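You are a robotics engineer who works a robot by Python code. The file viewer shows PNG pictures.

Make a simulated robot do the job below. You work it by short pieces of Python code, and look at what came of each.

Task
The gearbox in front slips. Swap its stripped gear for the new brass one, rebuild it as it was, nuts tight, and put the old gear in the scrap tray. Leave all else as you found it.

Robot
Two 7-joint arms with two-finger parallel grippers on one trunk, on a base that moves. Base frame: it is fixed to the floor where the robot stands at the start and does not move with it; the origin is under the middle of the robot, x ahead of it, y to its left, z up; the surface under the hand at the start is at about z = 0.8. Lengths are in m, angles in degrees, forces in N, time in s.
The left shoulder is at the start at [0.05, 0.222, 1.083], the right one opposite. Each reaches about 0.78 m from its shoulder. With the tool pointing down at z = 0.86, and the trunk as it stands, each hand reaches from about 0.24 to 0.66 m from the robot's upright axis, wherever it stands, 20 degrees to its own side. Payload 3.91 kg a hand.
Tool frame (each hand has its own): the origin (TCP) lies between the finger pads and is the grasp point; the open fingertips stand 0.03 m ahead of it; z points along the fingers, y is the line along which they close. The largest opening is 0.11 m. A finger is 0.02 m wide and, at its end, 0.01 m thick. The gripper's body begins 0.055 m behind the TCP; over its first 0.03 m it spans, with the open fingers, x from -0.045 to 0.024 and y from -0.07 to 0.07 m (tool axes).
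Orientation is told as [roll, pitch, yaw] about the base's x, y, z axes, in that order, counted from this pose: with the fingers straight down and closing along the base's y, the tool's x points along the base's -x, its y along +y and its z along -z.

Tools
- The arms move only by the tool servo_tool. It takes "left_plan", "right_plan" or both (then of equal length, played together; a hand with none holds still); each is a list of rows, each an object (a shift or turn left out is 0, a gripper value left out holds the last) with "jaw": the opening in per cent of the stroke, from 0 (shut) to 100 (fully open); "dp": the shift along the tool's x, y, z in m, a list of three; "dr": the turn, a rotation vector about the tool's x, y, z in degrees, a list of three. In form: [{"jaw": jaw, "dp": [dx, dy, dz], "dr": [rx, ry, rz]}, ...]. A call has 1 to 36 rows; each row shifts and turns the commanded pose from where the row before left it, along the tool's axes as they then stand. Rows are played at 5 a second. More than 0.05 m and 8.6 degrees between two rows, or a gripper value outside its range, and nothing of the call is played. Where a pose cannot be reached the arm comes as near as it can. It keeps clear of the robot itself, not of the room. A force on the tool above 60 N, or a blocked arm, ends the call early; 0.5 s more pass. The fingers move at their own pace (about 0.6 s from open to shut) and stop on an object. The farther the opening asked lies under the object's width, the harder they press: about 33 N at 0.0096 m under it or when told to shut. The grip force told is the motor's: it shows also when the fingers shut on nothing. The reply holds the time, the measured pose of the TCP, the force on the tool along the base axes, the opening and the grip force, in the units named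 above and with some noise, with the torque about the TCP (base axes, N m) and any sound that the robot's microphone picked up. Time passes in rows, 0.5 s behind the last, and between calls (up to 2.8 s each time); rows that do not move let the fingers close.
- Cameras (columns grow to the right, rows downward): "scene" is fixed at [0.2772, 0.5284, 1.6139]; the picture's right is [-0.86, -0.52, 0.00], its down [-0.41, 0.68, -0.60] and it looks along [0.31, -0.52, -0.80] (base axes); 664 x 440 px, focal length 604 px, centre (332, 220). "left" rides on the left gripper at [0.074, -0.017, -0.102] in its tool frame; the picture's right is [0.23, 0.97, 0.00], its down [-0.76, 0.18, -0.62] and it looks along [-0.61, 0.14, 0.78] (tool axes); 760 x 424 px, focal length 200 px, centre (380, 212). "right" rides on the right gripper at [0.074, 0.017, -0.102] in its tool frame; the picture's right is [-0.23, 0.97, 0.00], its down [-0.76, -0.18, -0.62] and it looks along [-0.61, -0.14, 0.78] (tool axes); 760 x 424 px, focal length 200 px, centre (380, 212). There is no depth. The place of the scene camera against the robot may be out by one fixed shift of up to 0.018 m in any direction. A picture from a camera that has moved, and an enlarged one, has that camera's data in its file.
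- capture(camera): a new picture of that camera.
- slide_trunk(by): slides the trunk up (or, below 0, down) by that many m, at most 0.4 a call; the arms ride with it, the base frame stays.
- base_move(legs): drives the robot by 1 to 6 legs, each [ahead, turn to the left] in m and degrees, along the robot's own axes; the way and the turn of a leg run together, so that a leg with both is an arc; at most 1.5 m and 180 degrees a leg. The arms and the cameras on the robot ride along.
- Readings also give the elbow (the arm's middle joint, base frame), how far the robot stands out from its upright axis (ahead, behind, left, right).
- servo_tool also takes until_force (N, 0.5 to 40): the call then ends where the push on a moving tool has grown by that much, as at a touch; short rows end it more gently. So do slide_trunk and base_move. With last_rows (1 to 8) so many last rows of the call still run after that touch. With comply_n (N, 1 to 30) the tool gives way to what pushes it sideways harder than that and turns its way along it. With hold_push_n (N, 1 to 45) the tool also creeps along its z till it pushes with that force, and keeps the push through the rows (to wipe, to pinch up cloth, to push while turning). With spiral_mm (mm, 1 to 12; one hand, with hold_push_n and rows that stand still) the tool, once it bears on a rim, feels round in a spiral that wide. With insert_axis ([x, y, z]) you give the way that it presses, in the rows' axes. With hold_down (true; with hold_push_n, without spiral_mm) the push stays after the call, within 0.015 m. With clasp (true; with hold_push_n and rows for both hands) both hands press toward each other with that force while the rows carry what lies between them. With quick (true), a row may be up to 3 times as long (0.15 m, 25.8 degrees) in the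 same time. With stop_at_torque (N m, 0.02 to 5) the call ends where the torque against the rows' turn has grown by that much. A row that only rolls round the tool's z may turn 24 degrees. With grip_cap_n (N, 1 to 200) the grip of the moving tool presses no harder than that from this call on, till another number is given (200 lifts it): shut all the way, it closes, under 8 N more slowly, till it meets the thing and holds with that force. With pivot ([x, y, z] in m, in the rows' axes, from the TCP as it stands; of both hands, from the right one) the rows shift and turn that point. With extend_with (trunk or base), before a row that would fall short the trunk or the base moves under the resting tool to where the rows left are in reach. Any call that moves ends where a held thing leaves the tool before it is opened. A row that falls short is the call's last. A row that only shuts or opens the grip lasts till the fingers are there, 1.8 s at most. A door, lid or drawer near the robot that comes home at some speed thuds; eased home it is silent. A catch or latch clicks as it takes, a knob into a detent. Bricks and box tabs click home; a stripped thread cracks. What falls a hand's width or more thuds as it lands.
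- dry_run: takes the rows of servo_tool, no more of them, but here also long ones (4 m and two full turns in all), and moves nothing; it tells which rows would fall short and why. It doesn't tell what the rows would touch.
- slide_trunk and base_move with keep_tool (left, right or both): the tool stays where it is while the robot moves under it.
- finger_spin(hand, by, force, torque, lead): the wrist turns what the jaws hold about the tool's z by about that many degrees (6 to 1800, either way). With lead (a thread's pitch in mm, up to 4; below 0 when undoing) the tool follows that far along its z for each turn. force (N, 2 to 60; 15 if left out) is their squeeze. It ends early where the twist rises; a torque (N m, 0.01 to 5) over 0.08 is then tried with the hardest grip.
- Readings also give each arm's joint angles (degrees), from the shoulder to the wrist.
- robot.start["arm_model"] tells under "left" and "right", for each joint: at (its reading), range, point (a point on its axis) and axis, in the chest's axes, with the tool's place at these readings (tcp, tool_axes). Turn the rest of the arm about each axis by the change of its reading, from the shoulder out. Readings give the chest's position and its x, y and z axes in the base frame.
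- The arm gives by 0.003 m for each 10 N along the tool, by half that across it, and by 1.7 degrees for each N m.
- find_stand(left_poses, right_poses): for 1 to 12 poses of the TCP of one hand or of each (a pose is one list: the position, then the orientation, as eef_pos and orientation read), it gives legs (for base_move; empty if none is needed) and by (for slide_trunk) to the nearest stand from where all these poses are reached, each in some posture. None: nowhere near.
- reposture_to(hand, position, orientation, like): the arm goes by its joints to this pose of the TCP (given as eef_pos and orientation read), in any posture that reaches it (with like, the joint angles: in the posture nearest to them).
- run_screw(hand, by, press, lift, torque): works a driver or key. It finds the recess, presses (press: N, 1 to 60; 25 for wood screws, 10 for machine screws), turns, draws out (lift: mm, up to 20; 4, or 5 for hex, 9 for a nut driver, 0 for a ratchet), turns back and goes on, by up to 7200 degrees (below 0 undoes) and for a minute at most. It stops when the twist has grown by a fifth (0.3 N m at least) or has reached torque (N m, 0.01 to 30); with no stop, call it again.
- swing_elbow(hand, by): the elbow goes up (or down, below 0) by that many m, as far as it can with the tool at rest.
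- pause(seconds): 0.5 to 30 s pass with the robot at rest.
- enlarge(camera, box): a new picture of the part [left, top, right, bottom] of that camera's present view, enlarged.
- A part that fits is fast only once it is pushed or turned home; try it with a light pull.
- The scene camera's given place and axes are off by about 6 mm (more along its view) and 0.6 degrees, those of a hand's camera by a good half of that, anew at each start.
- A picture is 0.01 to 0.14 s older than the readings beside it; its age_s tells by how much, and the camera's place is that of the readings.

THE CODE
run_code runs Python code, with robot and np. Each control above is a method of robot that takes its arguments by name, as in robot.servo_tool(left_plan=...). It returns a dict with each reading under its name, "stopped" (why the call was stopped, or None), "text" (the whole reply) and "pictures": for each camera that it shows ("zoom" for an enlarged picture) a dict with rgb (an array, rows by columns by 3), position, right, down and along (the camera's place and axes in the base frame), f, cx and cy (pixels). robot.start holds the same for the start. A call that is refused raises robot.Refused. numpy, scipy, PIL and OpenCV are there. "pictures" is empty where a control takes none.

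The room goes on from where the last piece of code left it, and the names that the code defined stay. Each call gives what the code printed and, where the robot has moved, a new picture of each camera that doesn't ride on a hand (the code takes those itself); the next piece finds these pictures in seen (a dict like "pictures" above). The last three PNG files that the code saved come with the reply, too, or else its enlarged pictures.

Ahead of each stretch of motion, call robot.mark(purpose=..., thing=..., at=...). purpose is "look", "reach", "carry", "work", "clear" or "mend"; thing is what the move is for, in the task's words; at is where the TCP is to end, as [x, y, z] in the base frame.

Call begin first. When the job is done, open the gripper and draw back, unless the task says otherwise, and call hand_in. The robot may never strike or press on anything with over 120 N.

Request:
begin()

```text
The code runs in /workdir/runs/start0.
time_s: 0.0
left_eef_pos: [0.3695, 0.3916, 1.0637]
left_orientation: [0.0, 0.0, 0.1]
left_force: [0.1, 0.9, 0.2]
left_torque: [0.01, 0.04, 0.04]
left_finger_gap: 0.1099
left_finger_force: 0.1
left_joint angles: [-12.0, 117.3, 25.0, 101.9, 118.5, -94.7, 22.0]
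left_elbow: [0.0963, 0.4842, 1.2173]
right_eef_pos: [0.403, 0.0061, 1.079]
right_orientation: [-0.1, 0.0, 0.0]
right_force: [0.1, -0.1, 0.3]
right_torque: [0.03, 0.01, 0.02]
right_finger_gap: 0.11
right_finger_force: 0.1
right_joint angles: [105.0, 9.9, -73.3, 84.7, -76.2, 110.0, -100.6]
right_elbow: [0.3332, -0.2549, 1.1622]
trunk travel left (down, up): [-0.325, 0.157]
robot x, y, heading: [-0.0021, 0.0012, -0.1]
stands out: [0.448, 0.293, 0.553, 0.318]
chest position: [-0.0, 0.0002, 1.0828]
chest axes: [[1.0, 0.0, 0.0], [0.0, 1.0, 0.0], [0.0, 0.0, 1.0]]
at 0 s; pictures: scene
```

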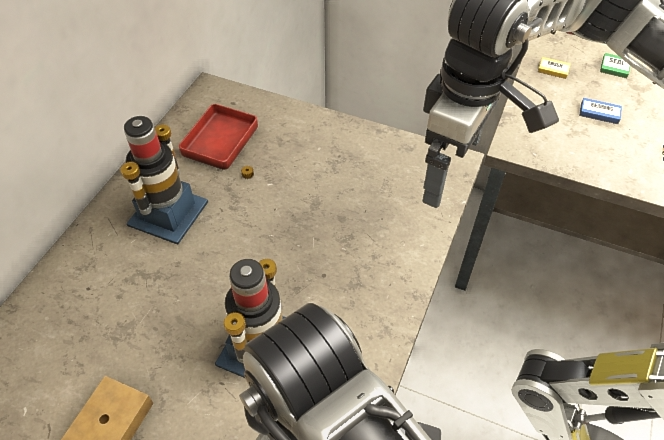

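```python
from PIL import Image
import json
print(robot.start.keys())
print(robot.start['arm_model'])
def save(p,name,scale=1):
    im=Image.fromarray(np.asarray(p['rgb']).astype(np.uint8))
    if scale!=1: im=im.resize((int(im.width*scale),int(im.height*scale)),Image.LANCZOS)
    im.save(name)
P={}
for c in ['scene','left','right']:
    r=robot.capture(camera=c)
    P[c]=r['pictures'][c]
    print(c,{k:v for k,v in P[c].items() if k!='rgb'})
    save(P[c],f'{c}.png',2)
```

```text
dict_keys(['stopped', 'text', 'time_s', 'left_eef_pos', 'left_orientation', 'left_force', 'left_torque', 'left_finger_gap', 'left_finger_force', 'left_joint angles', 'left_elbow', 'right_eef_pos', 'right_orientation', 'right_force', 'right_torque', 'right_finger_gap', 'right_finger_force', 'right_joint angles', 'right_elbow', 'trunk travel left (down, up)', 'robot x, y, heading', 'stands out', 'chest position', 'chest axes', 'pictures', 'arm_model'])
{'left': {'at': [-11.96, 117.28, 24.96, 101.88, 118.49, -94.73, 21.99], 'range': [[-66.0, 170.0], [-23.0, 147.0], [-147.0, 147.0], [2.0, 144.0], [-164.0, 164.0], [-115.0, 115.0], [-172.0, 172.0]], 'point': [[0.05, 0.1578, 0.0], [0.05, 0.2222, 0.0], [0.0585, 0.3016, 0.04], [0.0976, 0.4829, 0.137], [0.1886, 0.4652, 0.1542], [0.3696, 0.3923, 0.1704], [0.3697, 0.3923, 0.1154]], 'axis': [[0.0, -1.0, 0.0], [0.9783, 0.0, -0.2073], [-0.095, -0.8888, -0.4484], [0.2458, 0.4155, -0.8757], [-0.9244, 0.3723, -0.0828], [-0.3735, -0.9276, -0.0004], [-0.0005, -0.0002, 1.0]], 'slides': [False, False, False, False, False, False, False], 'tcp': [0.3697, 0.3923, -0.0196], 'tool_axes': [[-1.0, -0.001, -0.0005], [-0.001, 1.0, 0.0002], [0.0005, 0.0002, -1.0]]}, 'right': {'at': [105.03, 9.9, -73.32, 84.66, -76.17, 110.02, -100.6], 'range': [[-66.0, 170.0], [-23.0, 147.0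], [-147.0, 147.0], [2.0, 144.0], [-164.0, 164.0], [-115.0, 115.0], [-172.0, 172.0]], 'point': [[0.05, -0.1578, 0.0], [0.05, -0.2222, 0.0], [0.1349, -0.2376, 0.0228], [0.3348, -0.2546, 0.0824], [0.3695, -0.1746, 0.1185], [0.4034, 0.0062, 0.1855], [0.4034, 0.0062, 0.1305]], 'axis': [[0.0, -1.0, 0.0], [0.2593, 0.0, -0.9658], [0.9514, -0.172, 0.2555], [-0.2961, -0.2828, 0.9123], [0.1729, 0.9235, 0.3423], [-0.9829, 0.184, 0.0], [0.0, 0.0, -1.0]], 'slides': [False, False, False, False, False, False, False], 'tcp': [0.4034, 0.0062, -0.0045], 'tool_axes': [[-1.0, 0.0, 0.0], [0.0, 1.0, 0.0], [0.0, 0.0, -1.0]]}}
scene {'position': array([0.2772, 0.5284, 1.6139]), 'right': array([-0.8569, -0.5155,  0.    ]), 'down': array([-0.411 ,  0.6832, -0.6036]), 'along': array([ 0.3111, -0.5172, -0.7973]), 'f': 604.4, 'cx': 332.0, 'cy': 220.0, 'age_s': 0.031}
left {'position': array([0.2952, 0.3749, 1.1658]), 'right': array([-0.2293,  0.9734,  0.0012]), 'down': array([0.7601, 0.1783, 0.6248]), 'along': array([ 0.608 ,  0.1442, -0.7807]), 'f': 200.1, 'cx': 380.0, 'cy': 212.0, 'age_s': 0.026}
right {'position': array([0.3288, 0.0243, 1.182 ]), 'right': array([ 2.264e-01,  9.740e-01, -5.000e-04]), 'down': array([ 0.7613, -0.1766,  0.6239]), 'along': array([ 0.6076, -0.1417, -0.7816]), 'f': 200.1, 'cx': 380.0, 'cy': 212.0, 'age_s': 0.04}
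at 0 s; pictures: scene.png, left.png, right.png
```

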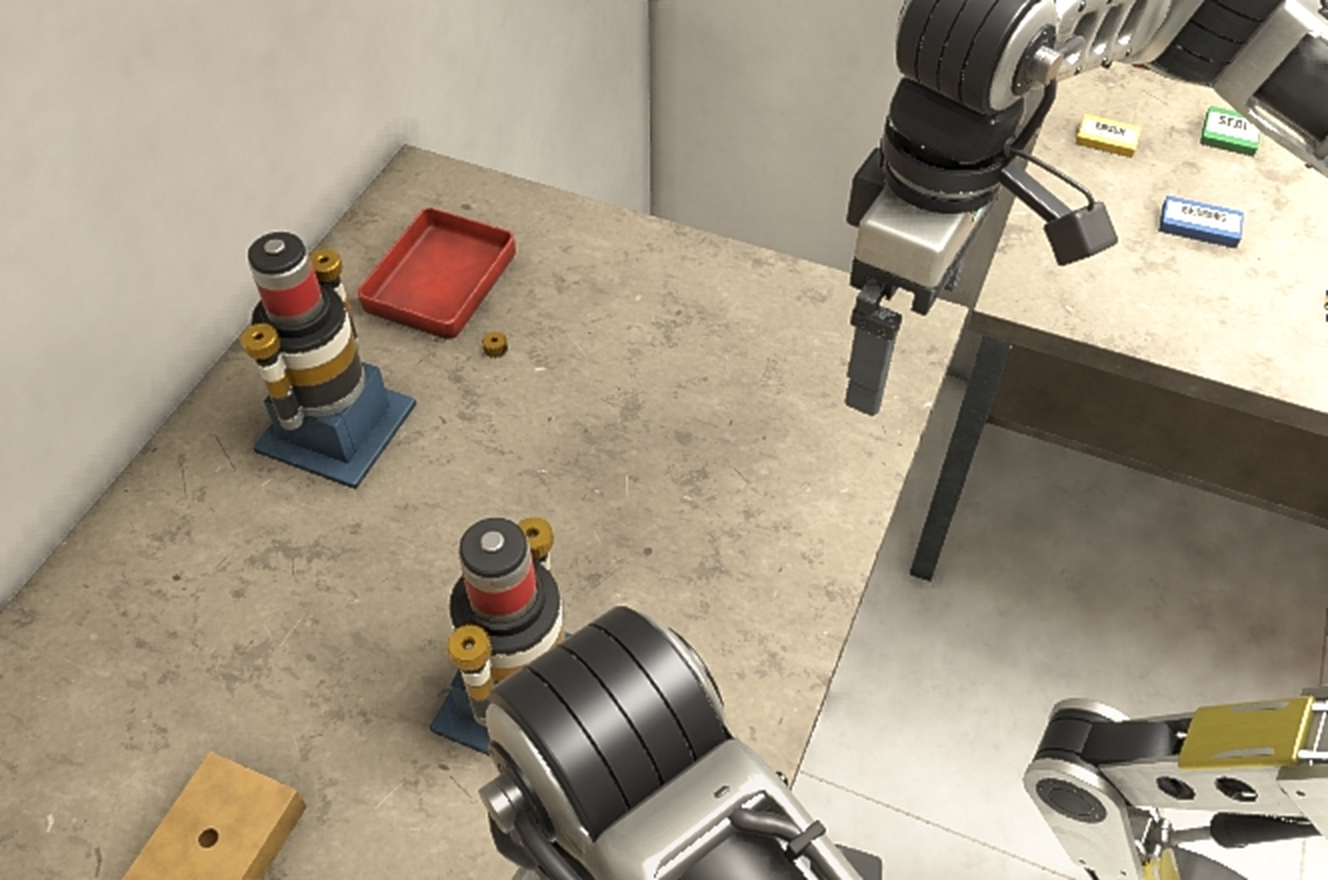

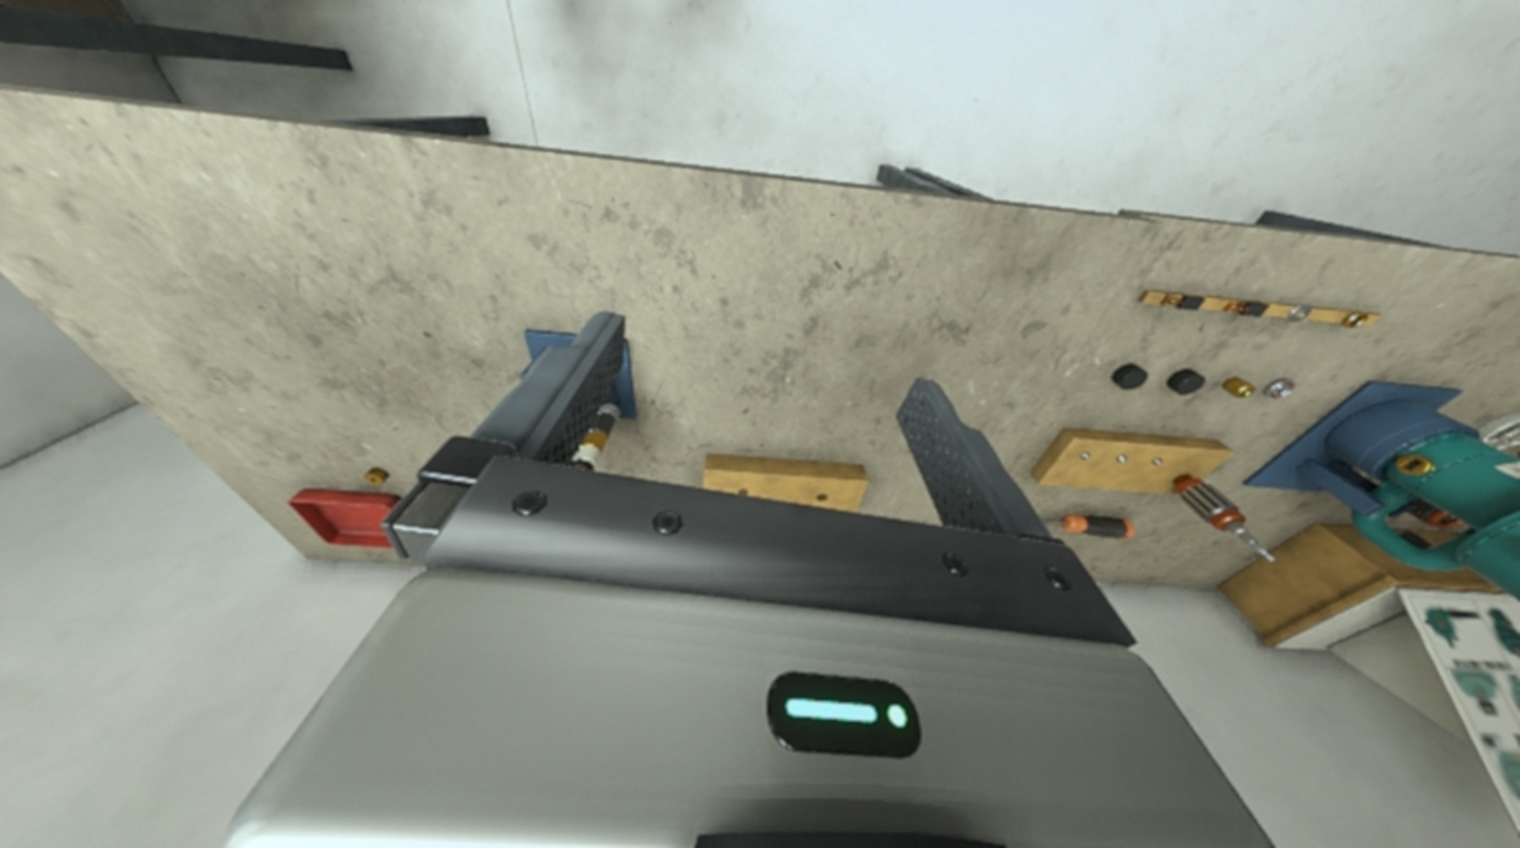

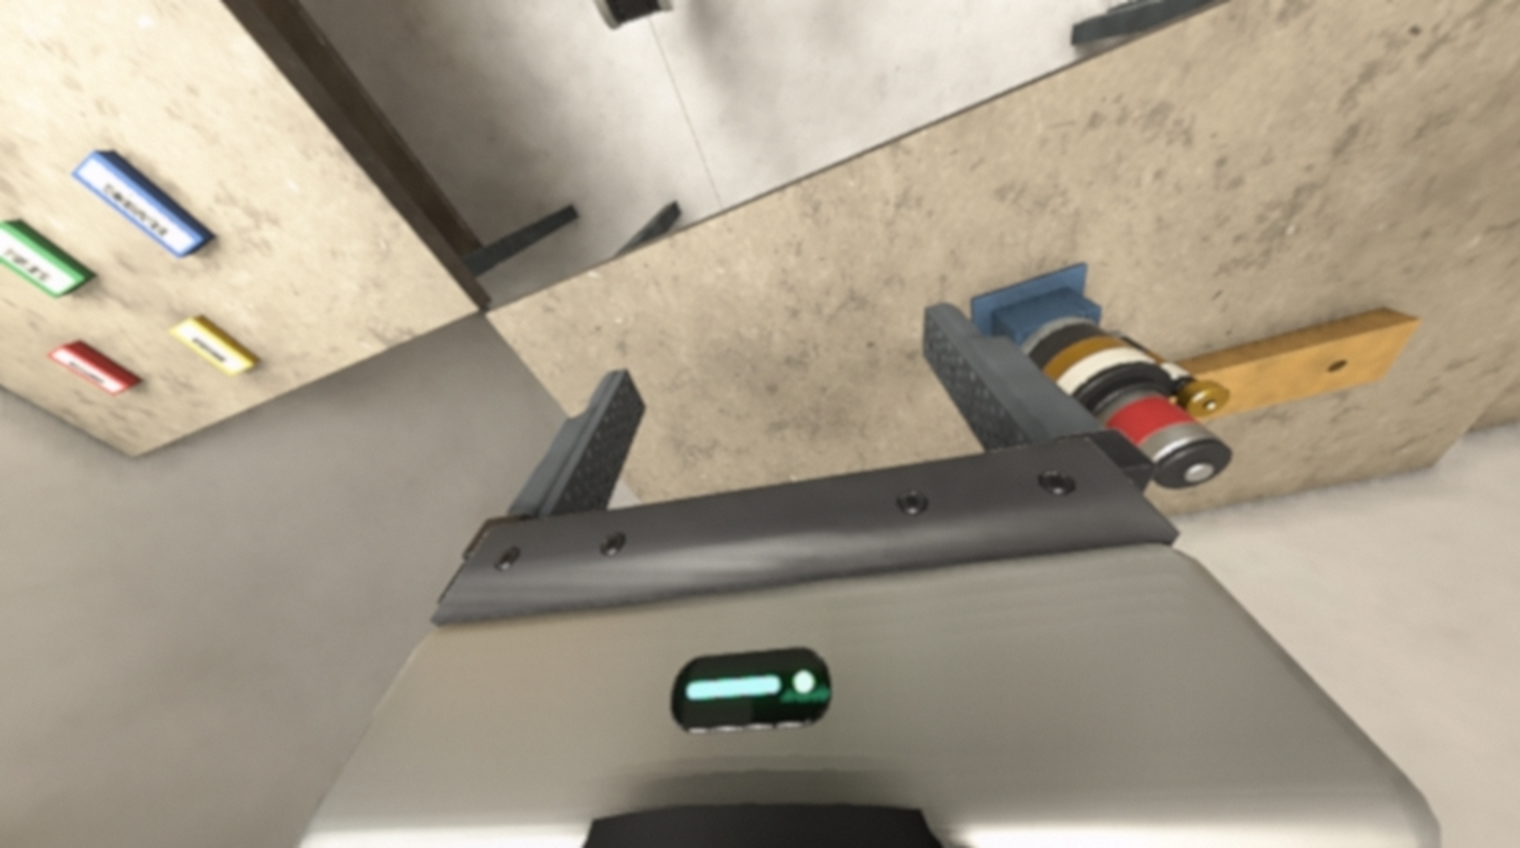

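```python
def zoom(cam,box,name,scale=1):
    r=robot.enlarge(camera=cam,box=box)
    p=r['pictures']['zoom']; save(p,name,scale); return p
z1=zoom('scene',[100,100,230,250],'z1.png')
z2=zoom('scene',[195,245,315,385],'z2.png')
z3=zoom('right',[470,115,640,260],'z3.png')
for z in (z1,z2,z3): print(z['rgb'].shape,{k:v for k,v in z.items() if k!='rgb'})
```

```text
(440, 664, 3) {'position': array([0.2772, 0.5284, 1.6139]), 'right': array([-0.8569, -0.5155,  0.    ]), 'down': array([-0.411 ,  0.6832, -0.6036]), 'along': array([ 0.3111, -0.5172, -0.7973]), 'f': 1773.0, 'cx': 821.9, 'cy': 352.0, 'age_s': 0.031}
(440, 664, 3) {'position': array([0.2772, 0.5284, 1.6139]), 'right': array([-0.8569, -0.5155,  0.    ]), 'down': array([-0.411 ,  0.6832, -0.6036]), 'along': array([ 0.3111, -0.5172, -0.7973]), 'f': 1899.7, 'cx': 574.0, 'cy': -78.6, 'age_s': 0.031}
(424, 760, 3) {'position': array([0.3288, 0.0243, 1.182 ]), 'right': array([ 2.264e-01,  9.740e-01, -5.000e-04]), 'down': array([ 0.7613, -0.1766,  0.6239]), 'along': array([ 0.6076, -0.1417, -0.7816]), 'f': 585.1, 'cx': -131.7, 'cy': 283.6, 'age_s': 0.04}
at 0 s; pictures: z1.png, z2.png, z3.png
```

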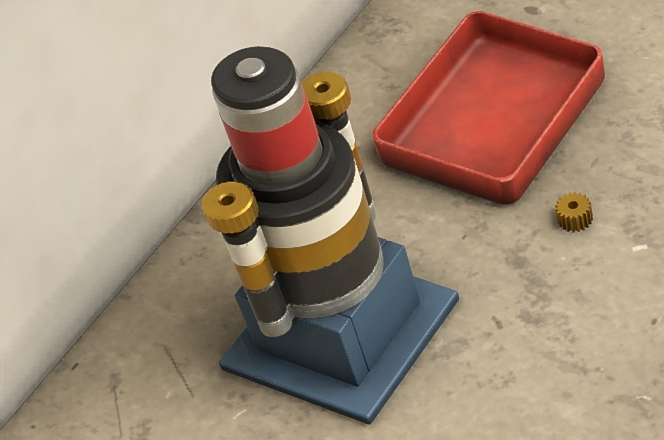

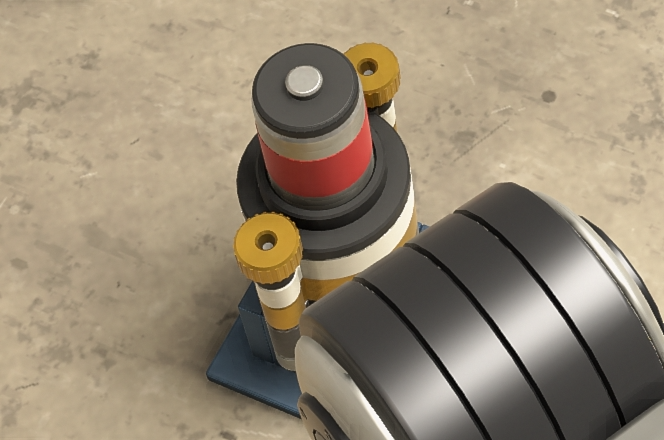

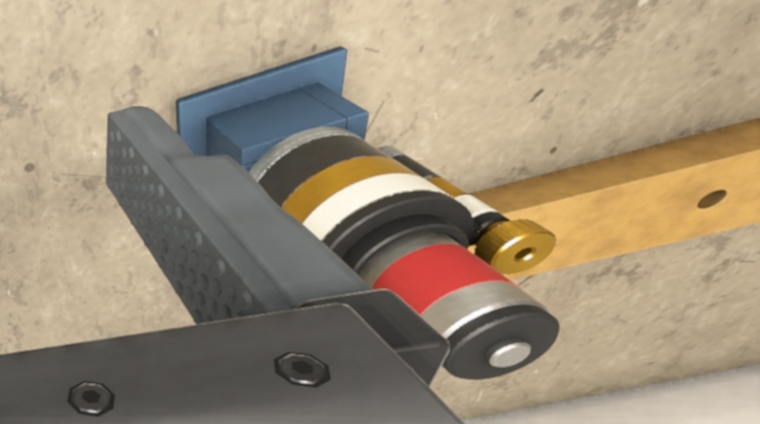

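```python
def ray(p,u,v):
    d=np.array(p['along'])+np.array(p['right'])*(u-p['cx'])/p['f']+np.array(p['down'])*(v-p['cy'])/p['f']
    return np.array(p['position'],float),d/np.linalg.norm(d)
def onz(p,u,v,z):
    o,d=ray(p,u,v); return o+d*(z-o[2])/d[2]
def proj(p,X):
    X=np.array(X,float)-p['position']; a=X@p['along']
    return np.array([p['cx']+p['f']*(X@p['right'])/a,p['cy']+p['f']*(X@p['down'])/a])
def tri(*obs):
    A=np.zeros((3,3));b=np.zeros(3)
    for p,u,v in obs:
        o,d=ray(p,u,v);M=np.eye(3)-np.outer(d,d);A+=M;b+=M@o
    X=np.linalg.solve(A,b)
    return X,[np.round(proj(p,X)-[u,v],1) for p,u,v in obs]
np.set_printoptions(precision=4,suppress=True)
print('motor top',tri((z2,304,80),(z3,511,355)))
print('nut L',tri((z2,266,240),(z3,526,254)))
print('base corner', onz(z2,207,376,0.8), onz(z3,345,48,0.8),onz(z3,177,99,0.8))
print('gear',onz(z1,573,205,0.812))
print('tray',[onz(z1,*q,0.82) for q in [(472,11),(603,47),(515,187),(374,137)]])
print('hole',tri((P['scene'],104,419),(P['left'],371.5,246)),tri((P['right'],668,183),(P['left'],411,248.5)))
z4=zoom('scene',[30,350,190,440],'z4.png')
z5=zoom('left',[330,190,460,270],'z5.png')
z6=zoom('scene',[120,110,200,230],'z6.png',2)
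```

```text
motor top (array([0.5641, 0.2502, 1.0058]), [array([-1.2, -2.3]), array([ 0.6, -2.3])])
nut L (array([0.5582, 0.2936, 0.954 ]), [array([-1.4, -2.2]), array([ 0.6, -2.2])])
base corner [0.6041 0.3088 0.8   ] [0.5083 0.2916 0.8   ] [0.5188 0.1913 0.8   ]
gear [ 0.7767 -0.0097  0.812 ]
tray [array([ 0.929 , -0.1089,  0.82  ]), array([ 0.8354, -0.1254,  0.82  ]), array([0.8103, 0.0018, 0.82  ]), array([0.9103, 0.0133, 0.82  ])]
hole (array([0.6786, 0.4468, 0.8169]), [array([ 0.6, -3. ]), array([ 1.4, -0.5])]) (array([0.6584, 0.5416, 0.8288]), [array([-0.7, -1.2]), array([-0.,  1.])])
at 0 s; pictures: z4.png, z5.png, z6.png
```

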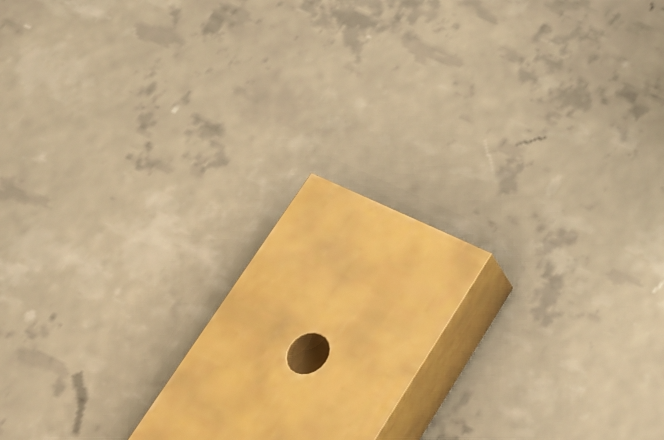

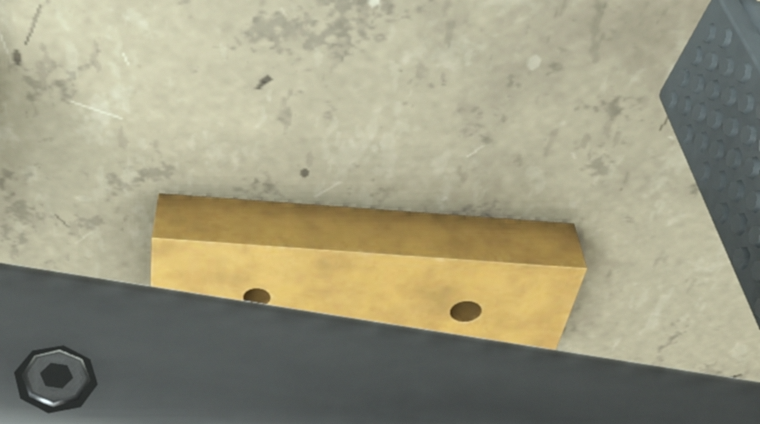

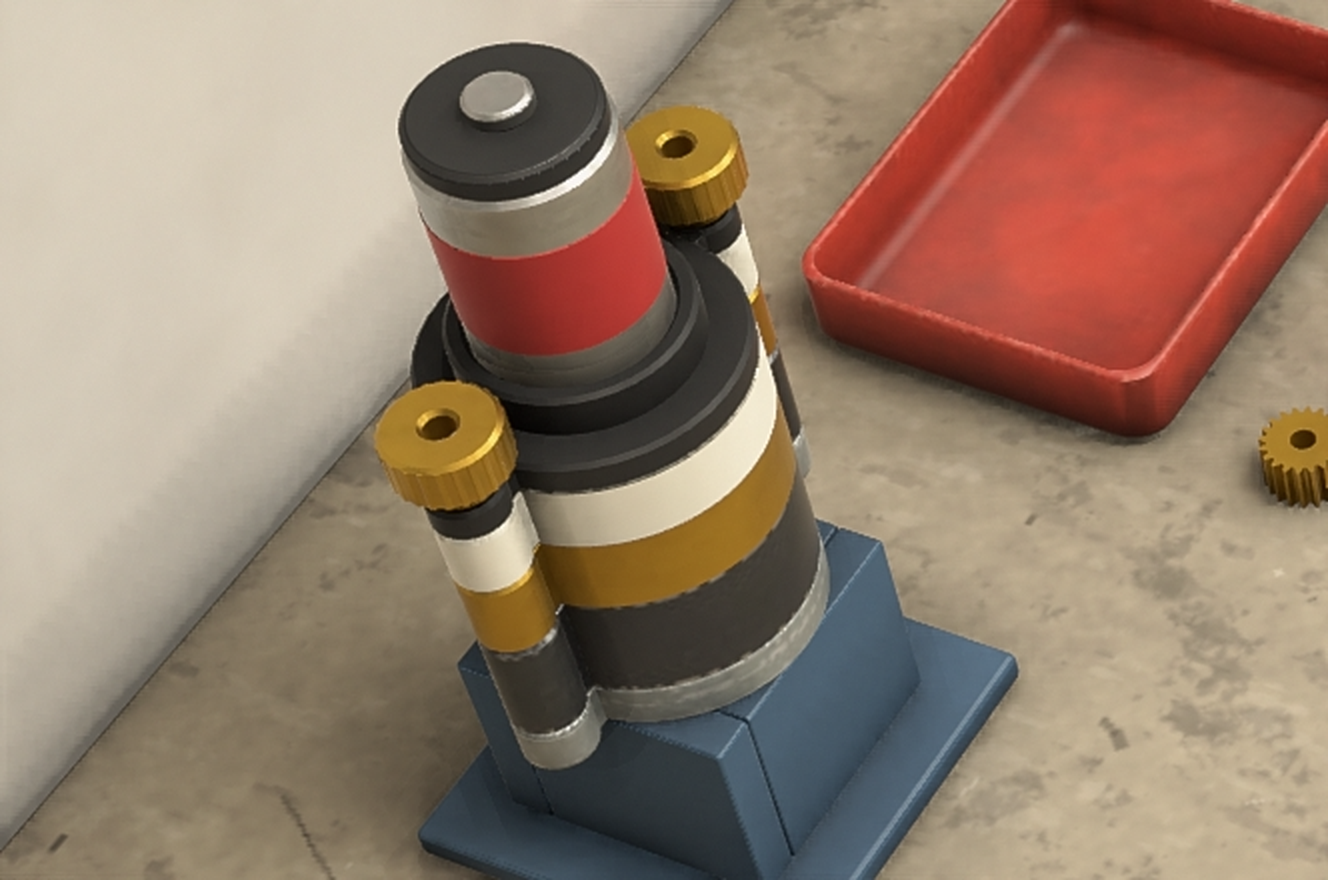

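```python
S=P['scene']
print('edge',onz(S,484,153,0.8),onz(S,398,390,0.8),onz(S,203,73,0.8),onz(S,2,302,0.8))
print('edge L',onz(P['left'],5,44,0.8),onz(P['left'],380,87,0.8),onz(P['left'],755,129,0.8))
print('edge R',onz(P['right'],244,155,0.8),onz(P['right'],380,102,0.8),onz(P['right'],610,1,0.8))
print('gear',tri((z1,573,210),(P['left'],188.5,238)))
print('block corner top',tri((z4,491,253),(z5,152,238)),'bottom',tri((z4,513,288),(z5,160,194)))
print('hole1',tri((z4,308,353),(z5,257,296)))
print('hole2',tri((z3,711,198),(z5,257,296)))
print('tray corner',tri((z1,603,47),(P['left'],146,249)))
print('other gb', onz(z6,496/2,95/2,1.005),onz(z6,437/2,424/2,0.954),onz(z6,676/2,145/2,0.954))
print('front gb', onz(z2,304,80,1.005),onz(z2,266,240,0.954),onz(z2,368,66,0.954))
print('side table',onz(S,486,155,0.8),onz(S,663,205,0.8))
for lp,rp in [([[0.564,0.25,0.9,0,0,0],[0.67,0.45,0.86,0,0,0],[0.66,0.54,0.86,0,0,0]],None),
              (None,[[0.777,-0.01,0.83,0,0,0],[0.564,0.25,0.92,0,0,0]]),
              (None,[[0.777,-0.01,0.83,0,0,0],[0.564,0.25,0.92,0,0,0],[0.85,-0.05,0.84,0,0,0]]),
              ([[0.564,0.25,0.9,0,0,0],[0.67,0.45,0.86,0,0,0],[0.66,0.54,0.86,0,0,0]],[[0.777,-0.01,0.83,0,0,0],[0.564,0.25,0.92,0,0,0],[0.85,-0.05,0.84,0,0,0]])]:
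    kw={}
    if lp: kw['left_poses']=lp
    if rp: kw['right_poses']=rp
    try: print(robot.find_stand(**kw)['text'])
    except Exception as e: print('err',e)
```

```text
edge [ 0.4345 -0.2768  0.8   ] [0.363  0.2075 0.8   ] [ 1.0204 -0.189   0.8   ] [0.9467 0.396  0.8   ]
edge L [ 0.407 -0.137  0.8  ] [0.3368 0.3852 0.8   ] [0.2469 1.0428 0.8   ]
edge R [ 0.4232 -0.2758  0.8   ] [0.393  0.0091 0.8   ] [0.3461 0.3331 0.8   ]
gear (array([ 0.7806, -0.0197,  0.7993]), [array([ 6.8, -3.8]), array([2.3, 0.5])])
block corner top (array([0.6493, 0.3918, 0.8181]), [array([  3. , -10.7]), array([ 7.3, -2.2])]) bottom (array([0.6485, 0.3924, 0.7891]), [array([  2.6, -10.5]), array([ 6.9, -2.2])])
hole1 (array([0.6781, 0.447 , 0.8171]), [array([  2.2, -10.9]), array([ 6.5, -2.5])])
hole2 (array([0.5847, 0.427 , 0.9068]), [array([-2.3, -3.9]), array([-0.5,  6.3])])
tray corner (array([ 0.8433, -0.1391,  0.8069]), [array([ 4.3, -1.9]), array([1.6, 0.4])])
other gb [0.8452 0.1279 1.005 ] [0.8389 0.1715 0.954 ] [0.8501 0.0862 0.954 ]
front gb [0.5635 0.2505 1.005 ] [0.5571 0.2941 0.954 ] [0.5689 0.2081 0.954 ]
side table [ 0.4294 -0.274   0.8   ] [ 0.1232 -0.321   0.8   ]
legs: [[0.0, 18.4], [0.2372, 0.0], [0.0, -18.4]]
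by: 0.0
legs: [[0.0, 18.4], [0.2372, 0.0], [0.0, -3.4]]
by: 0.0
legs: [[0.15, 0.0], [0.0, 60.0]]
by: 0.0
legs: [[0.0, 33.7], [0.2704, 0.0], [0.0, -18.7]]
by: 0.0
at 0 s; pictures: scene
```

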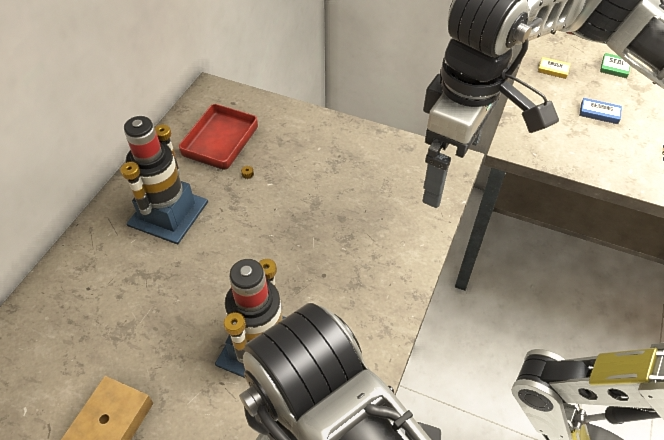

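```python
z7=zoom('scene',[380,250,664,440],'z7.png',2)
z8=zoom('right',[200,0,420,130],'z8.png',1.5)
z9=zoom('left',[0,0,380,212],'z9.png',1.5)
```

```text
at 0 s; pictures: z7.png, z8.png, z9.png
```

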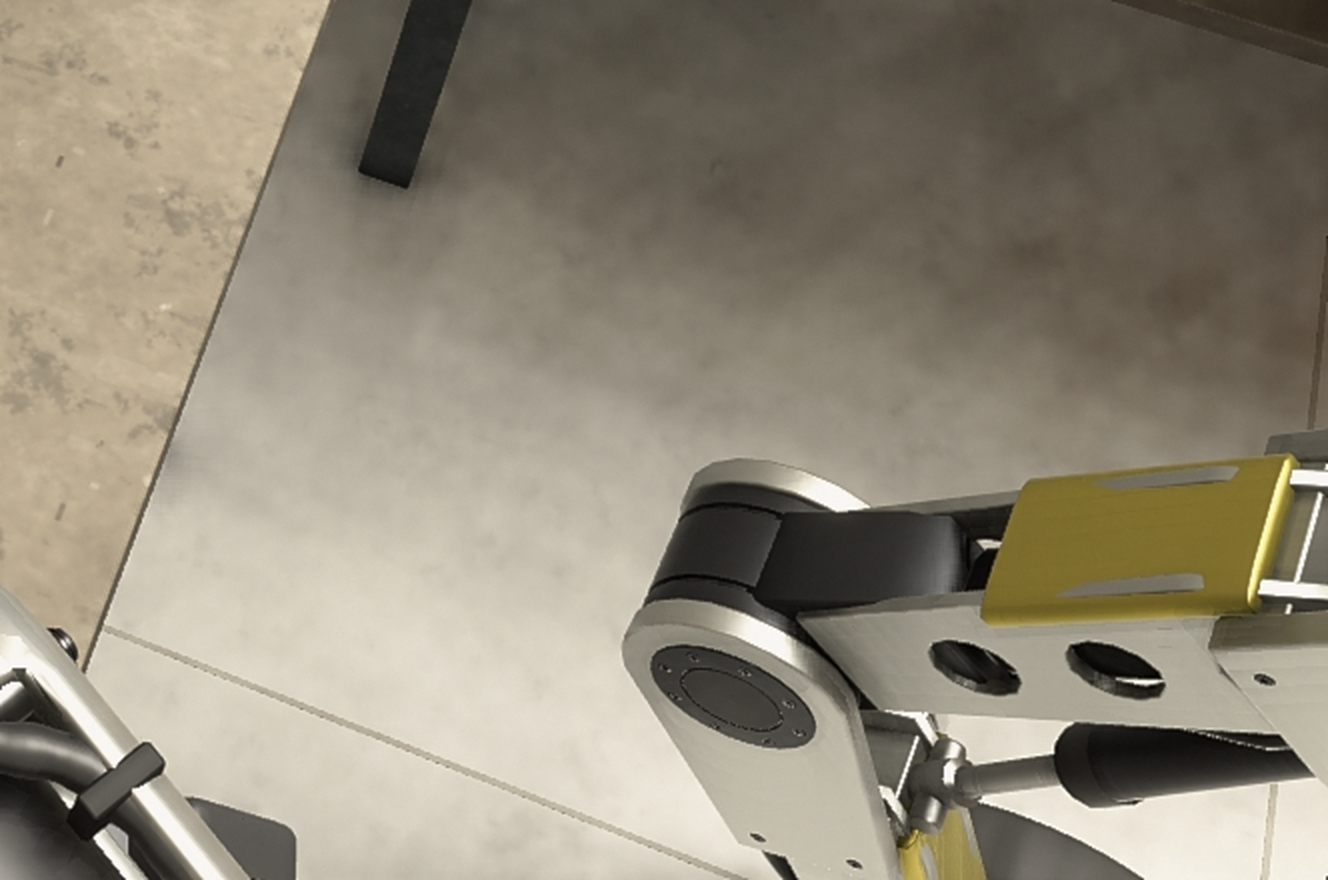

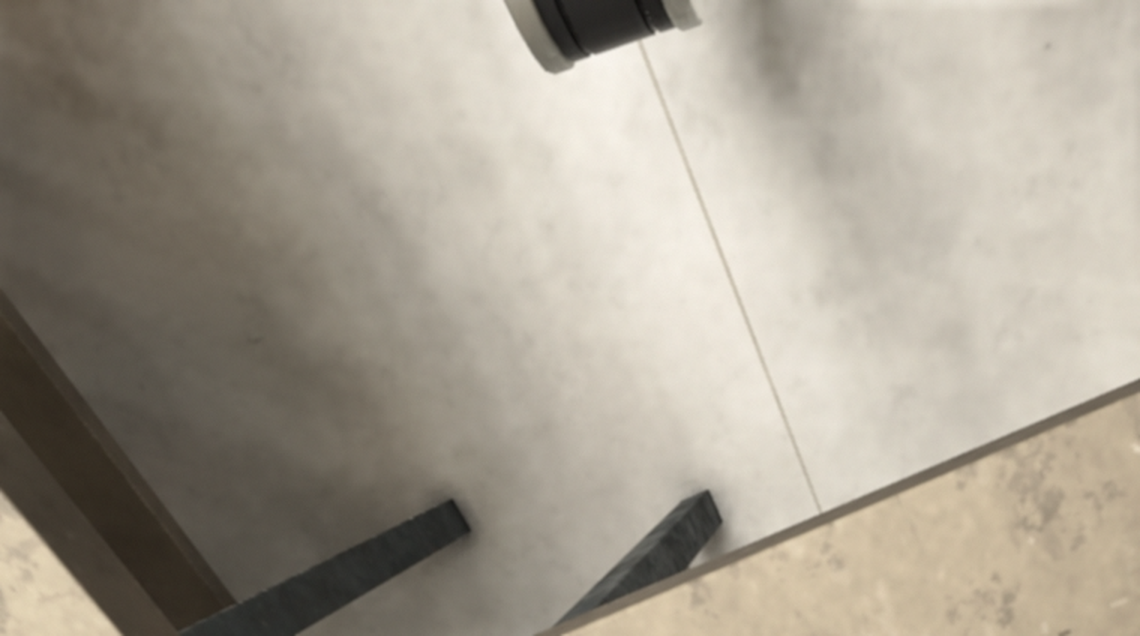

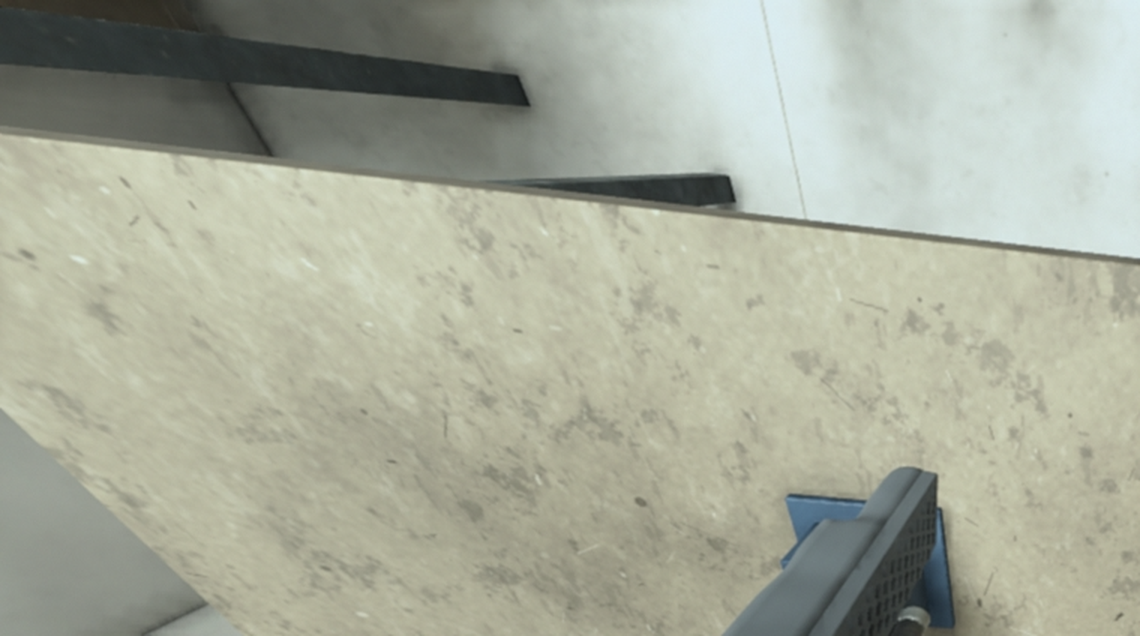

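```python
def ony(p,u,v,y):
    o,d=ray(p,u,v); return o+d*(y-o[1])/d[1]
for y in (0.05,0.06,0.07):
    print('knee axis near side',ony(z7,733/2,697/2,y),'front',ony(z7,625/2,650/2,y))
for z in (0.5,0.6,0.7):
    print('R cam',onz(z8,555/1.5,72/1.5,z),onz(z8,695/1.5,25/1.5,z))
print('upper link',[ony(z7,u/2,v/2,0.04) for u,v in [(800,612),(985,615),(1255,610),(1325,610)]])
print('legs',onz(z8,455/1.5,500/1.5,0),onz(z8,710/1.5,492/1.5,0),onz(z9,520/1.5,75/1.5,0),onz(z9,728/1.5,176/1.5,0),onz(P['left'],440,84,0),onz(P['right'],536,18,0),onz(z7,385/2,180/2,0))
print('base', [onz(z7,u/2,v/2,0.25) for u,v in [(975,805),(1140,878)]])
```

```text
knee axis near side [0.1788 0.05   0.6531] front [0.217  0.05   0.6464]
knee axis near side [0.1808 0.06   0.6732] front [0.2183 0.06   0.6666]
knee axis near side [0.1829 0.07   0.6933] front [0.2195 0.07   0.6868]
R cam [ 0.2186 -0.1336  0.5   ] [ 0.2189 -0.0596  0.5   ]
R cam [ 0.2348 -0.1104  0.6   ] [ 0.235  -0.0473  0.6   ]
R cam [ 0.2509 -0.0873  0.7   ] [ 0.2512 -0.035   0.7   ]
upper link [array([0.1756, 0.04  , 0.7127]), array([0.1313, 0.04  , 0.7664]), array([0.0774, 0.04  , 0.8387]), array([0.0646, 0.04  , 0.8549])]
legs [ 0.4173 -0.5016  0.    ] [ 0.4721 -0.232   0.    ] [ 0.41   -0.5023  0.    ] [ 0.4644 -0.2361  0.    ] [0.3476 0.693  0.    ] [0.368  0.6966 0.    ] [ 0.4305 -0.4943  0.    ]
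base [array([ 0.0182, -0.1597,  0.25  ]), array([-0.0599, -0.1659,  0.25  ])]
at 0 s; pictures: none, as the robot has not moved
```

```python
from scipy.spatial.transform import Rotation as Rot
from scipy.optimize import least_squares
AM=robot.start['arm_model']
R0=np.diag([-1.,1,-1])
def ori2R(o): return Rot.from_euler('xyz',o,degrees=True).as_matrix()@R0
def R2ori(R): return Rot.from_matrix(R@R0).as_euler('xyz',degrees=True)
def fk(h,q,full=False):
    m=AM[h];R=np.eye(3);t=np.zeros(3);pts=[]
    for i in range(7):
        a=np.array(m['axis'][i]);a=a/np.linalg.norm(a);p=np.array(m['point'][i])
        pts.append(R@p+t)
        Ri=Rot.from_rotvec(a*np.radians(q[i]-m['at'][i])).as_matrix()
        t=R@(p-Ri@p)+t;R=R@Ri
    T=R@np.array(m['tcp'])+t; RR=R@np.array(m['tool_axes']).T
    return (T,RR,pts) if full else (T,RR)
for h in AM:
    p=np.array(AM[h]['point']);print(h,np.linalg.norm(p[3]-p[1]),np.linalg.norm(p[5]-p[3]))
def ik(h,pos,R,q0=None,margin=3):
    m=AM[h];lo=np.array(m['range'])[:,0]+margin;hi=np.array(m['range'])[:,1]-margin
    if q0 is None:q0=np.array(m['at'])
    q0=np.clip(q0,lo+.01,hi-.01)
    def f(q):
        T,RR=fk(h,q)
        return np.r_[(T-pos)*1000,Rot.from_matrix(RR@R.T).as_rotvec()*200,(q-q0)*0.003]
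    s=least_squares(f,q0,bounds=(lo,hi),max_nfev=60)
    return s.x,np.linalg.norm(s.fun[:6])
TH=7.8
cu=np.array([np.cos(np.radians(TH)),np.sin(np.radians(TH)),0]);cv=np.array([-cu[1],cu[0],0]);cz=np.array([0,0,1.])
def uv(p): return np.array([p@cu,p@cv,p[2]])
def xy(u,v,z): return u*cu+v*cv+z*cz
pts={'gb':np.array([0.564,0.25,0]),'gear':np.array([0.779,-0.014,0]),'tray':np.array([0.87,-0.055,0]),'h1':np.array([0.675,0.447,0]),'h2':np.array([0.66,0.54,0])}
for k in pts: print(k,uv(pts[k]))
def test(bu,bv,hd,dz):
    b=xy(bu,bv,1.083+dz);Rb=Rot.from_euler('z',hd,degrees=True).as_matrix()
    for h,k,z,yaws in [('left','gb',0.975,[-82,8,98]),('left','gb',1.08,[8]),('right','gb',0.975,[-82,8,98]),('right','gb',1.05,[8]),('left','h1',0.9,[8]),('left','h2',0.9,[8]),('right','gear',0.833,[8]),('right','tray',0.84,[8])]:
        for y in yaws:
            q,e=ik(h,Rb.T@(pts[k]+z*cz-b),Rb.T@ori2R([0,0,y]))
            print(h,k,z,y,np.round(q),round(e,1))
test(0.2,0.1,8,0.05)
```

```text
left 0.2983274207980219 0.2886311140539079
right 0.29824580466454176 0.2887078280892293
gb [0.5927 0.1711 0.    ]
gear [ 0.7699 -0.1196  0.    ]
tray [ 0.8545 -0.1726  0.    ]
h1 [0.7294 0.3513 0.    ]
h2 [0.7272 0.4454 0.    ]
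left gb 0.975 -82 [-63. 144.  67. 116. 106. -67. -16.] 39.1
left gb 0.975 8 [-63. 144.  67. 116. 106. -67.  74.] 39.1
left gb 0.975 98 [-63. 144.  67. 116. 106. -67. 164.] 39.0
left gb 1.08 8 [-63. 144.  84. 110. 114. -86.  73.] 32.5
right gb 0.975 -82 [ 91.   2. -86.  87. -89.  95.  -5.] 0.0
right gb 0.975 8 [ 91.   2. -85.  87. -89.  95. -95.] 0.0
right gb 0.975 98 [  96.    3.  -90.   96.  -90.   89. -169.] 40.8
right gb 1.05 8 [ 98.   1. -79.  84. -83. 101. -96.] 0.0
left h1 0.9 8 [-63. 144.  39.  86. 117. -56.  33.] 24.3
left h2 0.9 8 [-63. 144.  29.  73. 129. -58.  14.] 1.4
right gear 0.833 8 [  78.   29.  -90.   58.  -96.   80. -150.] 0.0
right tray 0.84 8 [  81.   16.  -94.   25.  -90.   75. -169.] 26.4
at 0 s; pictures: none, as the robot has not moved
```

```python
def rotm(a,t):
    K=np.array([[0,-a[2],a[1]],[a[2],0,-a[0]],[-a[1],a[0],0]]);return np.eye(3)+np.sin(t)*K+(1-np.cos(t))*K@K
MD={h:dict(a=np.array(AM[h]['axis'])/np.linalg.norm(AM[h]['axis'],axis=1)[:,None],p=np.array(AM[h]['point']),at=np.array(AM[h]['at']),rg=np.array(AM[h]['range'])) for h in AM}
def fkJ(h,q):
    m=MD[h];R=np.eye(3);t=np.zeros(3);ps=[];ax=[]
    for i in range(7):
        a=m['a'][i];p=m['p'][i];ps.append(R@p+t);ax.append(R@a)
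        Ri=rotm(a,np.radians(q[i]-m['at'][i]));t=R@(p-Ri@p)+t;R=R@Ri
    T=R@np.array(AM[h]['tcp'])+t;RR=R@np.array(AM[h]['tool_axes']).T
    ax=np.array(ax);ps=np.array(ps)
    return T,RR,np.vstack([np.cross(ax,T-ps).T,ax.T*0.2]),ps
def ik2(h,pos,R,q0,it=60):
    rg=MD[h]['rg'];q=np.array(q0,float);mid=rg.mean(1)
    for k in range(it):
        T,RR,J,ps=fkJ(h,q)
        e=np.r_[pos-T,Rot.from_matrix(R@RR.T).as_rotvec()*0.2]
        Ji=J.T@np.linalg.inv(J@J.T+1e-4*np.eye(6))
        g=np.exp(-(q-rg[:,0])/12)-np.exp(-(rg[:,1]-q)/12)
        g=g/(np.linalg.norm(g)+0.05)*(0.1 if k<it-12 else 0)
        dq=Ji@e+(np.eye(7)-Ji@J)@g
        dq*=min(1,0.3/(np.abs(dq).max()+1e-9))
        q=np.clip(q+np.degrees(dq),rg[:,0]+1,rg[:,1]-1)
    return q,np.linalg.norm(e)*1000,min((q-rg[:,0]).min(),(rg[:,1]-q).min()),ps[3]
seeds={'left':[[50,50,70,90,90,-80,60],[90,10,80,90,85,-95,60]],'right':[[50,50,-70,90,-90,80,-60],[90,10,-80,90,-85,95,-60]]}
def test(bu,bv,hd,dz,L=None):
    b=xy(bu,bv,1.083+dz);Rb=Rot.from_euler('z',hd,degrees=True).as_matrix()
    print('---',bu,bv,hd,dz)
    for h,k,z,yaws in L or [('left','gb',0.975,[-82,8,98]),('left','gb',1.08,[8]),('right','gb',0.975,[-82,8,98]),('right','gb',1.05,[8]),('left','h1',0.9,[8,-82]),('left','h2',0.9,[8]),('right','gear',0.833,[8,-60]),('right','tray',0.84,[8,-60])]:
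        for y in yaws:
            q,e,m,el=min([ik2(h,Rb.T@(pts[k]+z*cz-b),Rb.T@ori2R([0,0,y]),s) for s in seeds[h]],key=lambda r:r[1]*10-r[2])
            print(h,k,z,y,np.round(q),'err',round(e,1),'marg',round(m),np.round(el,2))
test(0.2,0.1,8,0.05)
```

```text
--- 0.2 0.1 8 0.05
left gb 0.975 -82 [ 104.   28. -100.  108.  101.  -83.  -12.] err 0.0 marg 32 [0.31 0.35 0.06]
left gb 0.975 8 [ 105.   28. -101.  108.  101.  -83.   78.] err 0.0 marg 32 [0.31 0.35 0.06]
left gb 0.975 98 [ 90.  29. -83. 108.  92. -96. 169.] err 0.0 marg 3 [0.32 0.35 0.  ]
left gb 1.08 8 [ 121.   27. -102.  102.  118.  -88.   72.] err 0.0 marg 27 [0.29 0.34 0.14]
right gb 0.975 -82 [ 104.    2. -100.   87.  -75.   81.   -7.] err 0.0 marg 25 [ 0.34 -0.21  0.07]
right gb 0.975 8 [ 105.    2. -100.   87.  -75.   81.  -97.] err 0.0 marg 25 [ 0.34 -0.21  0.07]
right gb 0.975 98 [  91.    2.  -86.   87.  -89.   94. -171.] err 48.7 marg 1 [ 0.35 -0.21  0.01]
right gb 1.05 8 [ 116.    1. -100.   84.  -63.   84. -101.] err 0.0 marg 24 [ 0.32 -0.21  0.13]
left h1 0.9 8 [ 78.  41. -79.  77.  80. -91.  36.] err 0.0 marg 24 [ 0.28  0.4  -0.05]
left h1 0.9 -82 [ 79.  41. -80.  77.  81. -91. -54.] err 0.0 marg 24 [ 0.28  0.4  -0.04]
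left h2 0.9 8 [ 74.  49. -72.  73.  78. -92.  22.] err 0.0 marg 23 [ 0.25  0.43 -0.05]
right gear 0.833 8 [  81.   28.  -97.   58.  -91.   77. -149.] err 0.0 marg 23 [ 0.32 -0.35 -0.04]
right gear 0.833 -60 [ 82.  28. -98.  58. -90.  76. -81.] err 0.0 marg 39 [ 0.32 -0.35 -0.04]
right tray 0.84 8 [  80.    6.  -89.    3.  -91.   79. -171.] err 38.8 marg 1 [ 0.34 -0.28 -0.05]
right tray 0.84 -60 [  78.   15.  -79.   21. -102.   80. -106.] err 23.9 marg 19 [ 0.34 -0.24 -0.05]
at 0 s; pictures: none, as the robot has not moved
```

```python
pts['drop']=xy(0.83,-0.15,0);pts['nL']=np.array([0.558,0.294,0]);pts['nR']=np.array([0.569,0.208,0])
L=[('left','nL',0.975,[-82]),('left','nR',0.975,[-82]),('left','gb',1.08,[-82]),('left','gb',0.91,[-82]),('right','nL',0.975,[-82]),('right','nR',0.975,[-82]),('right','gb',1.06,[-82]),('right','gb',0.91,[-82]),('left','h1',0.9,[-82]),('left','h2',0.86,[-82]),('right','gear',0.833,[-40]),('right','drop',0.84,[-40])]
for Ln,turn,dz in [(0.205,16,0),(0.205,16,0.06),(0.205,22,0.04)]:
    t=np.radians(turn);b=np.array([Ln*np.sin(t)/t,Ln*(1-np.cos(t))/t,0]);u=uv(b)
    test(u[0],u[1],turn,dz,L)
```

```text
--- 0.2043333073597038 0.0007132606939407078 16 0
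left nL 0.975 -82 [ 99.  42. -85. 107.  99. -98. -32.] err 0.0 marg 17 [0.28 0.41 0.04]
left nR 0.975 -82 [105.  28. -92. 104. 104. -91. -22.] err 0.0 marg 24 [0.31 0.35 0.07]
left gb 1.08 -82 [124.  32. -98.  97. 119. -97. -33.] err 0.0 marg 18 [0.27 0.36 0.14]
left gb 0.91 -82 [ 85.  36. -80. 108.  88. -98. -26.] err 0.0 marg 17 [ 0.3   0.38 -0.02]
right nL 0.975 -82 [104. -17. -92.  57. -75.  92.  -7.] err 0.0 marg 6 [ 0.32 -0.12  0.07]
right nR 0.975 -82 [ 111.    1. -100.   83.  -67.   84.   -3.] err 0.0 marg 24 [ 0.33 -0.21  0.11]
right gb 1.06 -82 [120.  -9. -97.  64. -58.  93. -10.] err 0.0 marg 14 [ 0.3  -0.15  0.14]
right gb 0.91 -82 [ 98.  -7. -97.  74. -80.  85.  -2.] err 0.0 marg 16 [ 0.34 -0.17  0.04]
left h1 0.9 -82 [  70.   29.  -46.   62.   57. -109.  -77.] err 0.0 marg 6 [ 0.31  0.35 -0.08]
left h2 0.86 -82 [  65.   28.  -29.   48.   39. -106.  -98.] err 0.0 marg 9 [ 0.3   0.35 -0.1 ]
right gear 0.833 -40 [  90.   32. -102.   72.  -87.   79.  -84.] err 0.0 marg 36 [ 0.31 -0.36 -0.  ]
right drop 0.84 -40 [  88.   25. -100.   48.  -84.   81. -101.] err 0.0 marg 34 [ 0.33 -0.33 -0.01]
--- 0.2043333073597038 0.0007132606939407078 16 0.06
left nL 0.975 -82 [  82.   42.  -76.  109.   87. -100.  -32.] err 0.0 marg 15 [ 0.28  0.41 -0.03]
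left nR 0.975 -82 [ 90.  29. -86. 106.  91. -94. -20.] err 0.0 marg 21 [0.32 0.35 0.  ]
left gb 1.08 -82 [113.  34. -94. 103. 110. -94. -29.] err 0.0 marg 21 [0.29 0.37 0.1 ]
left gb 0.91 -82 [  64.   33.  -67.  108.   71. -104.  -30.] err 0.0 marg 11 [ 0.29  0.37 -0.11]
right nL 0.975 -82 [ 95. -17. -92.  60. -84.  89.  -5.] err 0.0 marg 6 [ 0.33 -0.12  0.02]
right nR 0.975 -82 [ 102.    1. -100.   85.  -77.   82.   -0.] err 0.0 marg 24 [ 0.34 -0.21  0.06]
right gb 1.06 -82 [112.  -8. -97.  70. -66.  88.  -6.] err 0.0 marg 15 [ 0.32 -0.16  0.11]
right gb 0.91 -82 [ 89.  -7. -97.  74. -90.  83.  -1.] err 0.0 marg 16 [ 0.34 -0.17 -0.01]
left h1 0.9 -82 [  64.   29.  -48.   61.   56. -102.  -78.] err 0.0 marg 13 [ 0.3   0.35 -0.1 ]
left h2 0.86 -82 [  60.   26.  -27.   44.   36.  -99. -100.] err 0.0 marg 16 [ 0.29  0.34 -0.12]
right gear 0.833 -40 [ 81.  31. -98.  68. -92.  75. -86.] err 0.0 marg 40 [ 0.31 -0.36 -0.04]
right drop 0.84 -40 [  80.   23.  -96.   43.  -89.   77. -103.] err 0.0 marg 38 [ 0.33 -0.32 -0.05]
--- 0.2034252963104853 0.011373239756526873 22 0.04
left nL 0.975 -82 [ 88.  32. -80. 102.  91. -99. -34.] err 0.0 marg 16 [ 0.31  0.36 -0.  ]
left nR 0.975 -82 [ 97.  19. -90.  99.  97. -91. -24.] err 0.0 marg 24 [0.34 0.3  0.03]
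left gb 1.08 -82 [116.  24. -96.  94. 114. -93. -34.] err 0.0 marg 22 [0.3  0.32 0.12]
left gb 0.91 -82 [  67.   22.  -66.  101.   71. -108.  -32.] err 0.0 marg 7 [ 0.31  0.32 -0.1 ]
right nL 0.975 -82 [102.  -6. -98.  71. -76.  86.  -0.] err 0.0 marg 17 [ 0.34 -0.17  0.06]
right nR 0.975 -82 [ 108.   11. -103.   93.  -73.   80.    3.] err 0.0 marg 34 [ 0.33 -0.26  0.09]
right gb 1.06 -82 [ 118.    2. -101.   78.  -61.   87.   -3.] err 0.0 marg 25 [ 0.32 -0.21  0.13]
right gb 0.91 -82 [  95.    3. -101.   84.  -84.   80.    4.] err 0.0 marg 26 [ 0.35 -0.22  0.02]
left h1 0.9 -82 [  68.   15.  -42.   52.   46. -105.  -83.] err 0.0 marg 10 [ 0.33  0.29 -0.09]
left h2 0.86 -82 [  69.   16.  -31.   33.   34.  -96. -102.] err 0.0 marg 19 [ 0.33  0.29 -0.09]
right gear 0.833 -40 [ 83.  43. -99.  78. -92.  76. -82.] err 0.0 marg 39 [ 0.28 -0.41 -0.03]
right drop 0.84 -40 [ 83.  37. -98.  57. -88.  77. -98.] err 0.0 marg 38 [ 0.3  -0.39 -0.03]
at 0 s; pictures: none, as the robot has not moved
```

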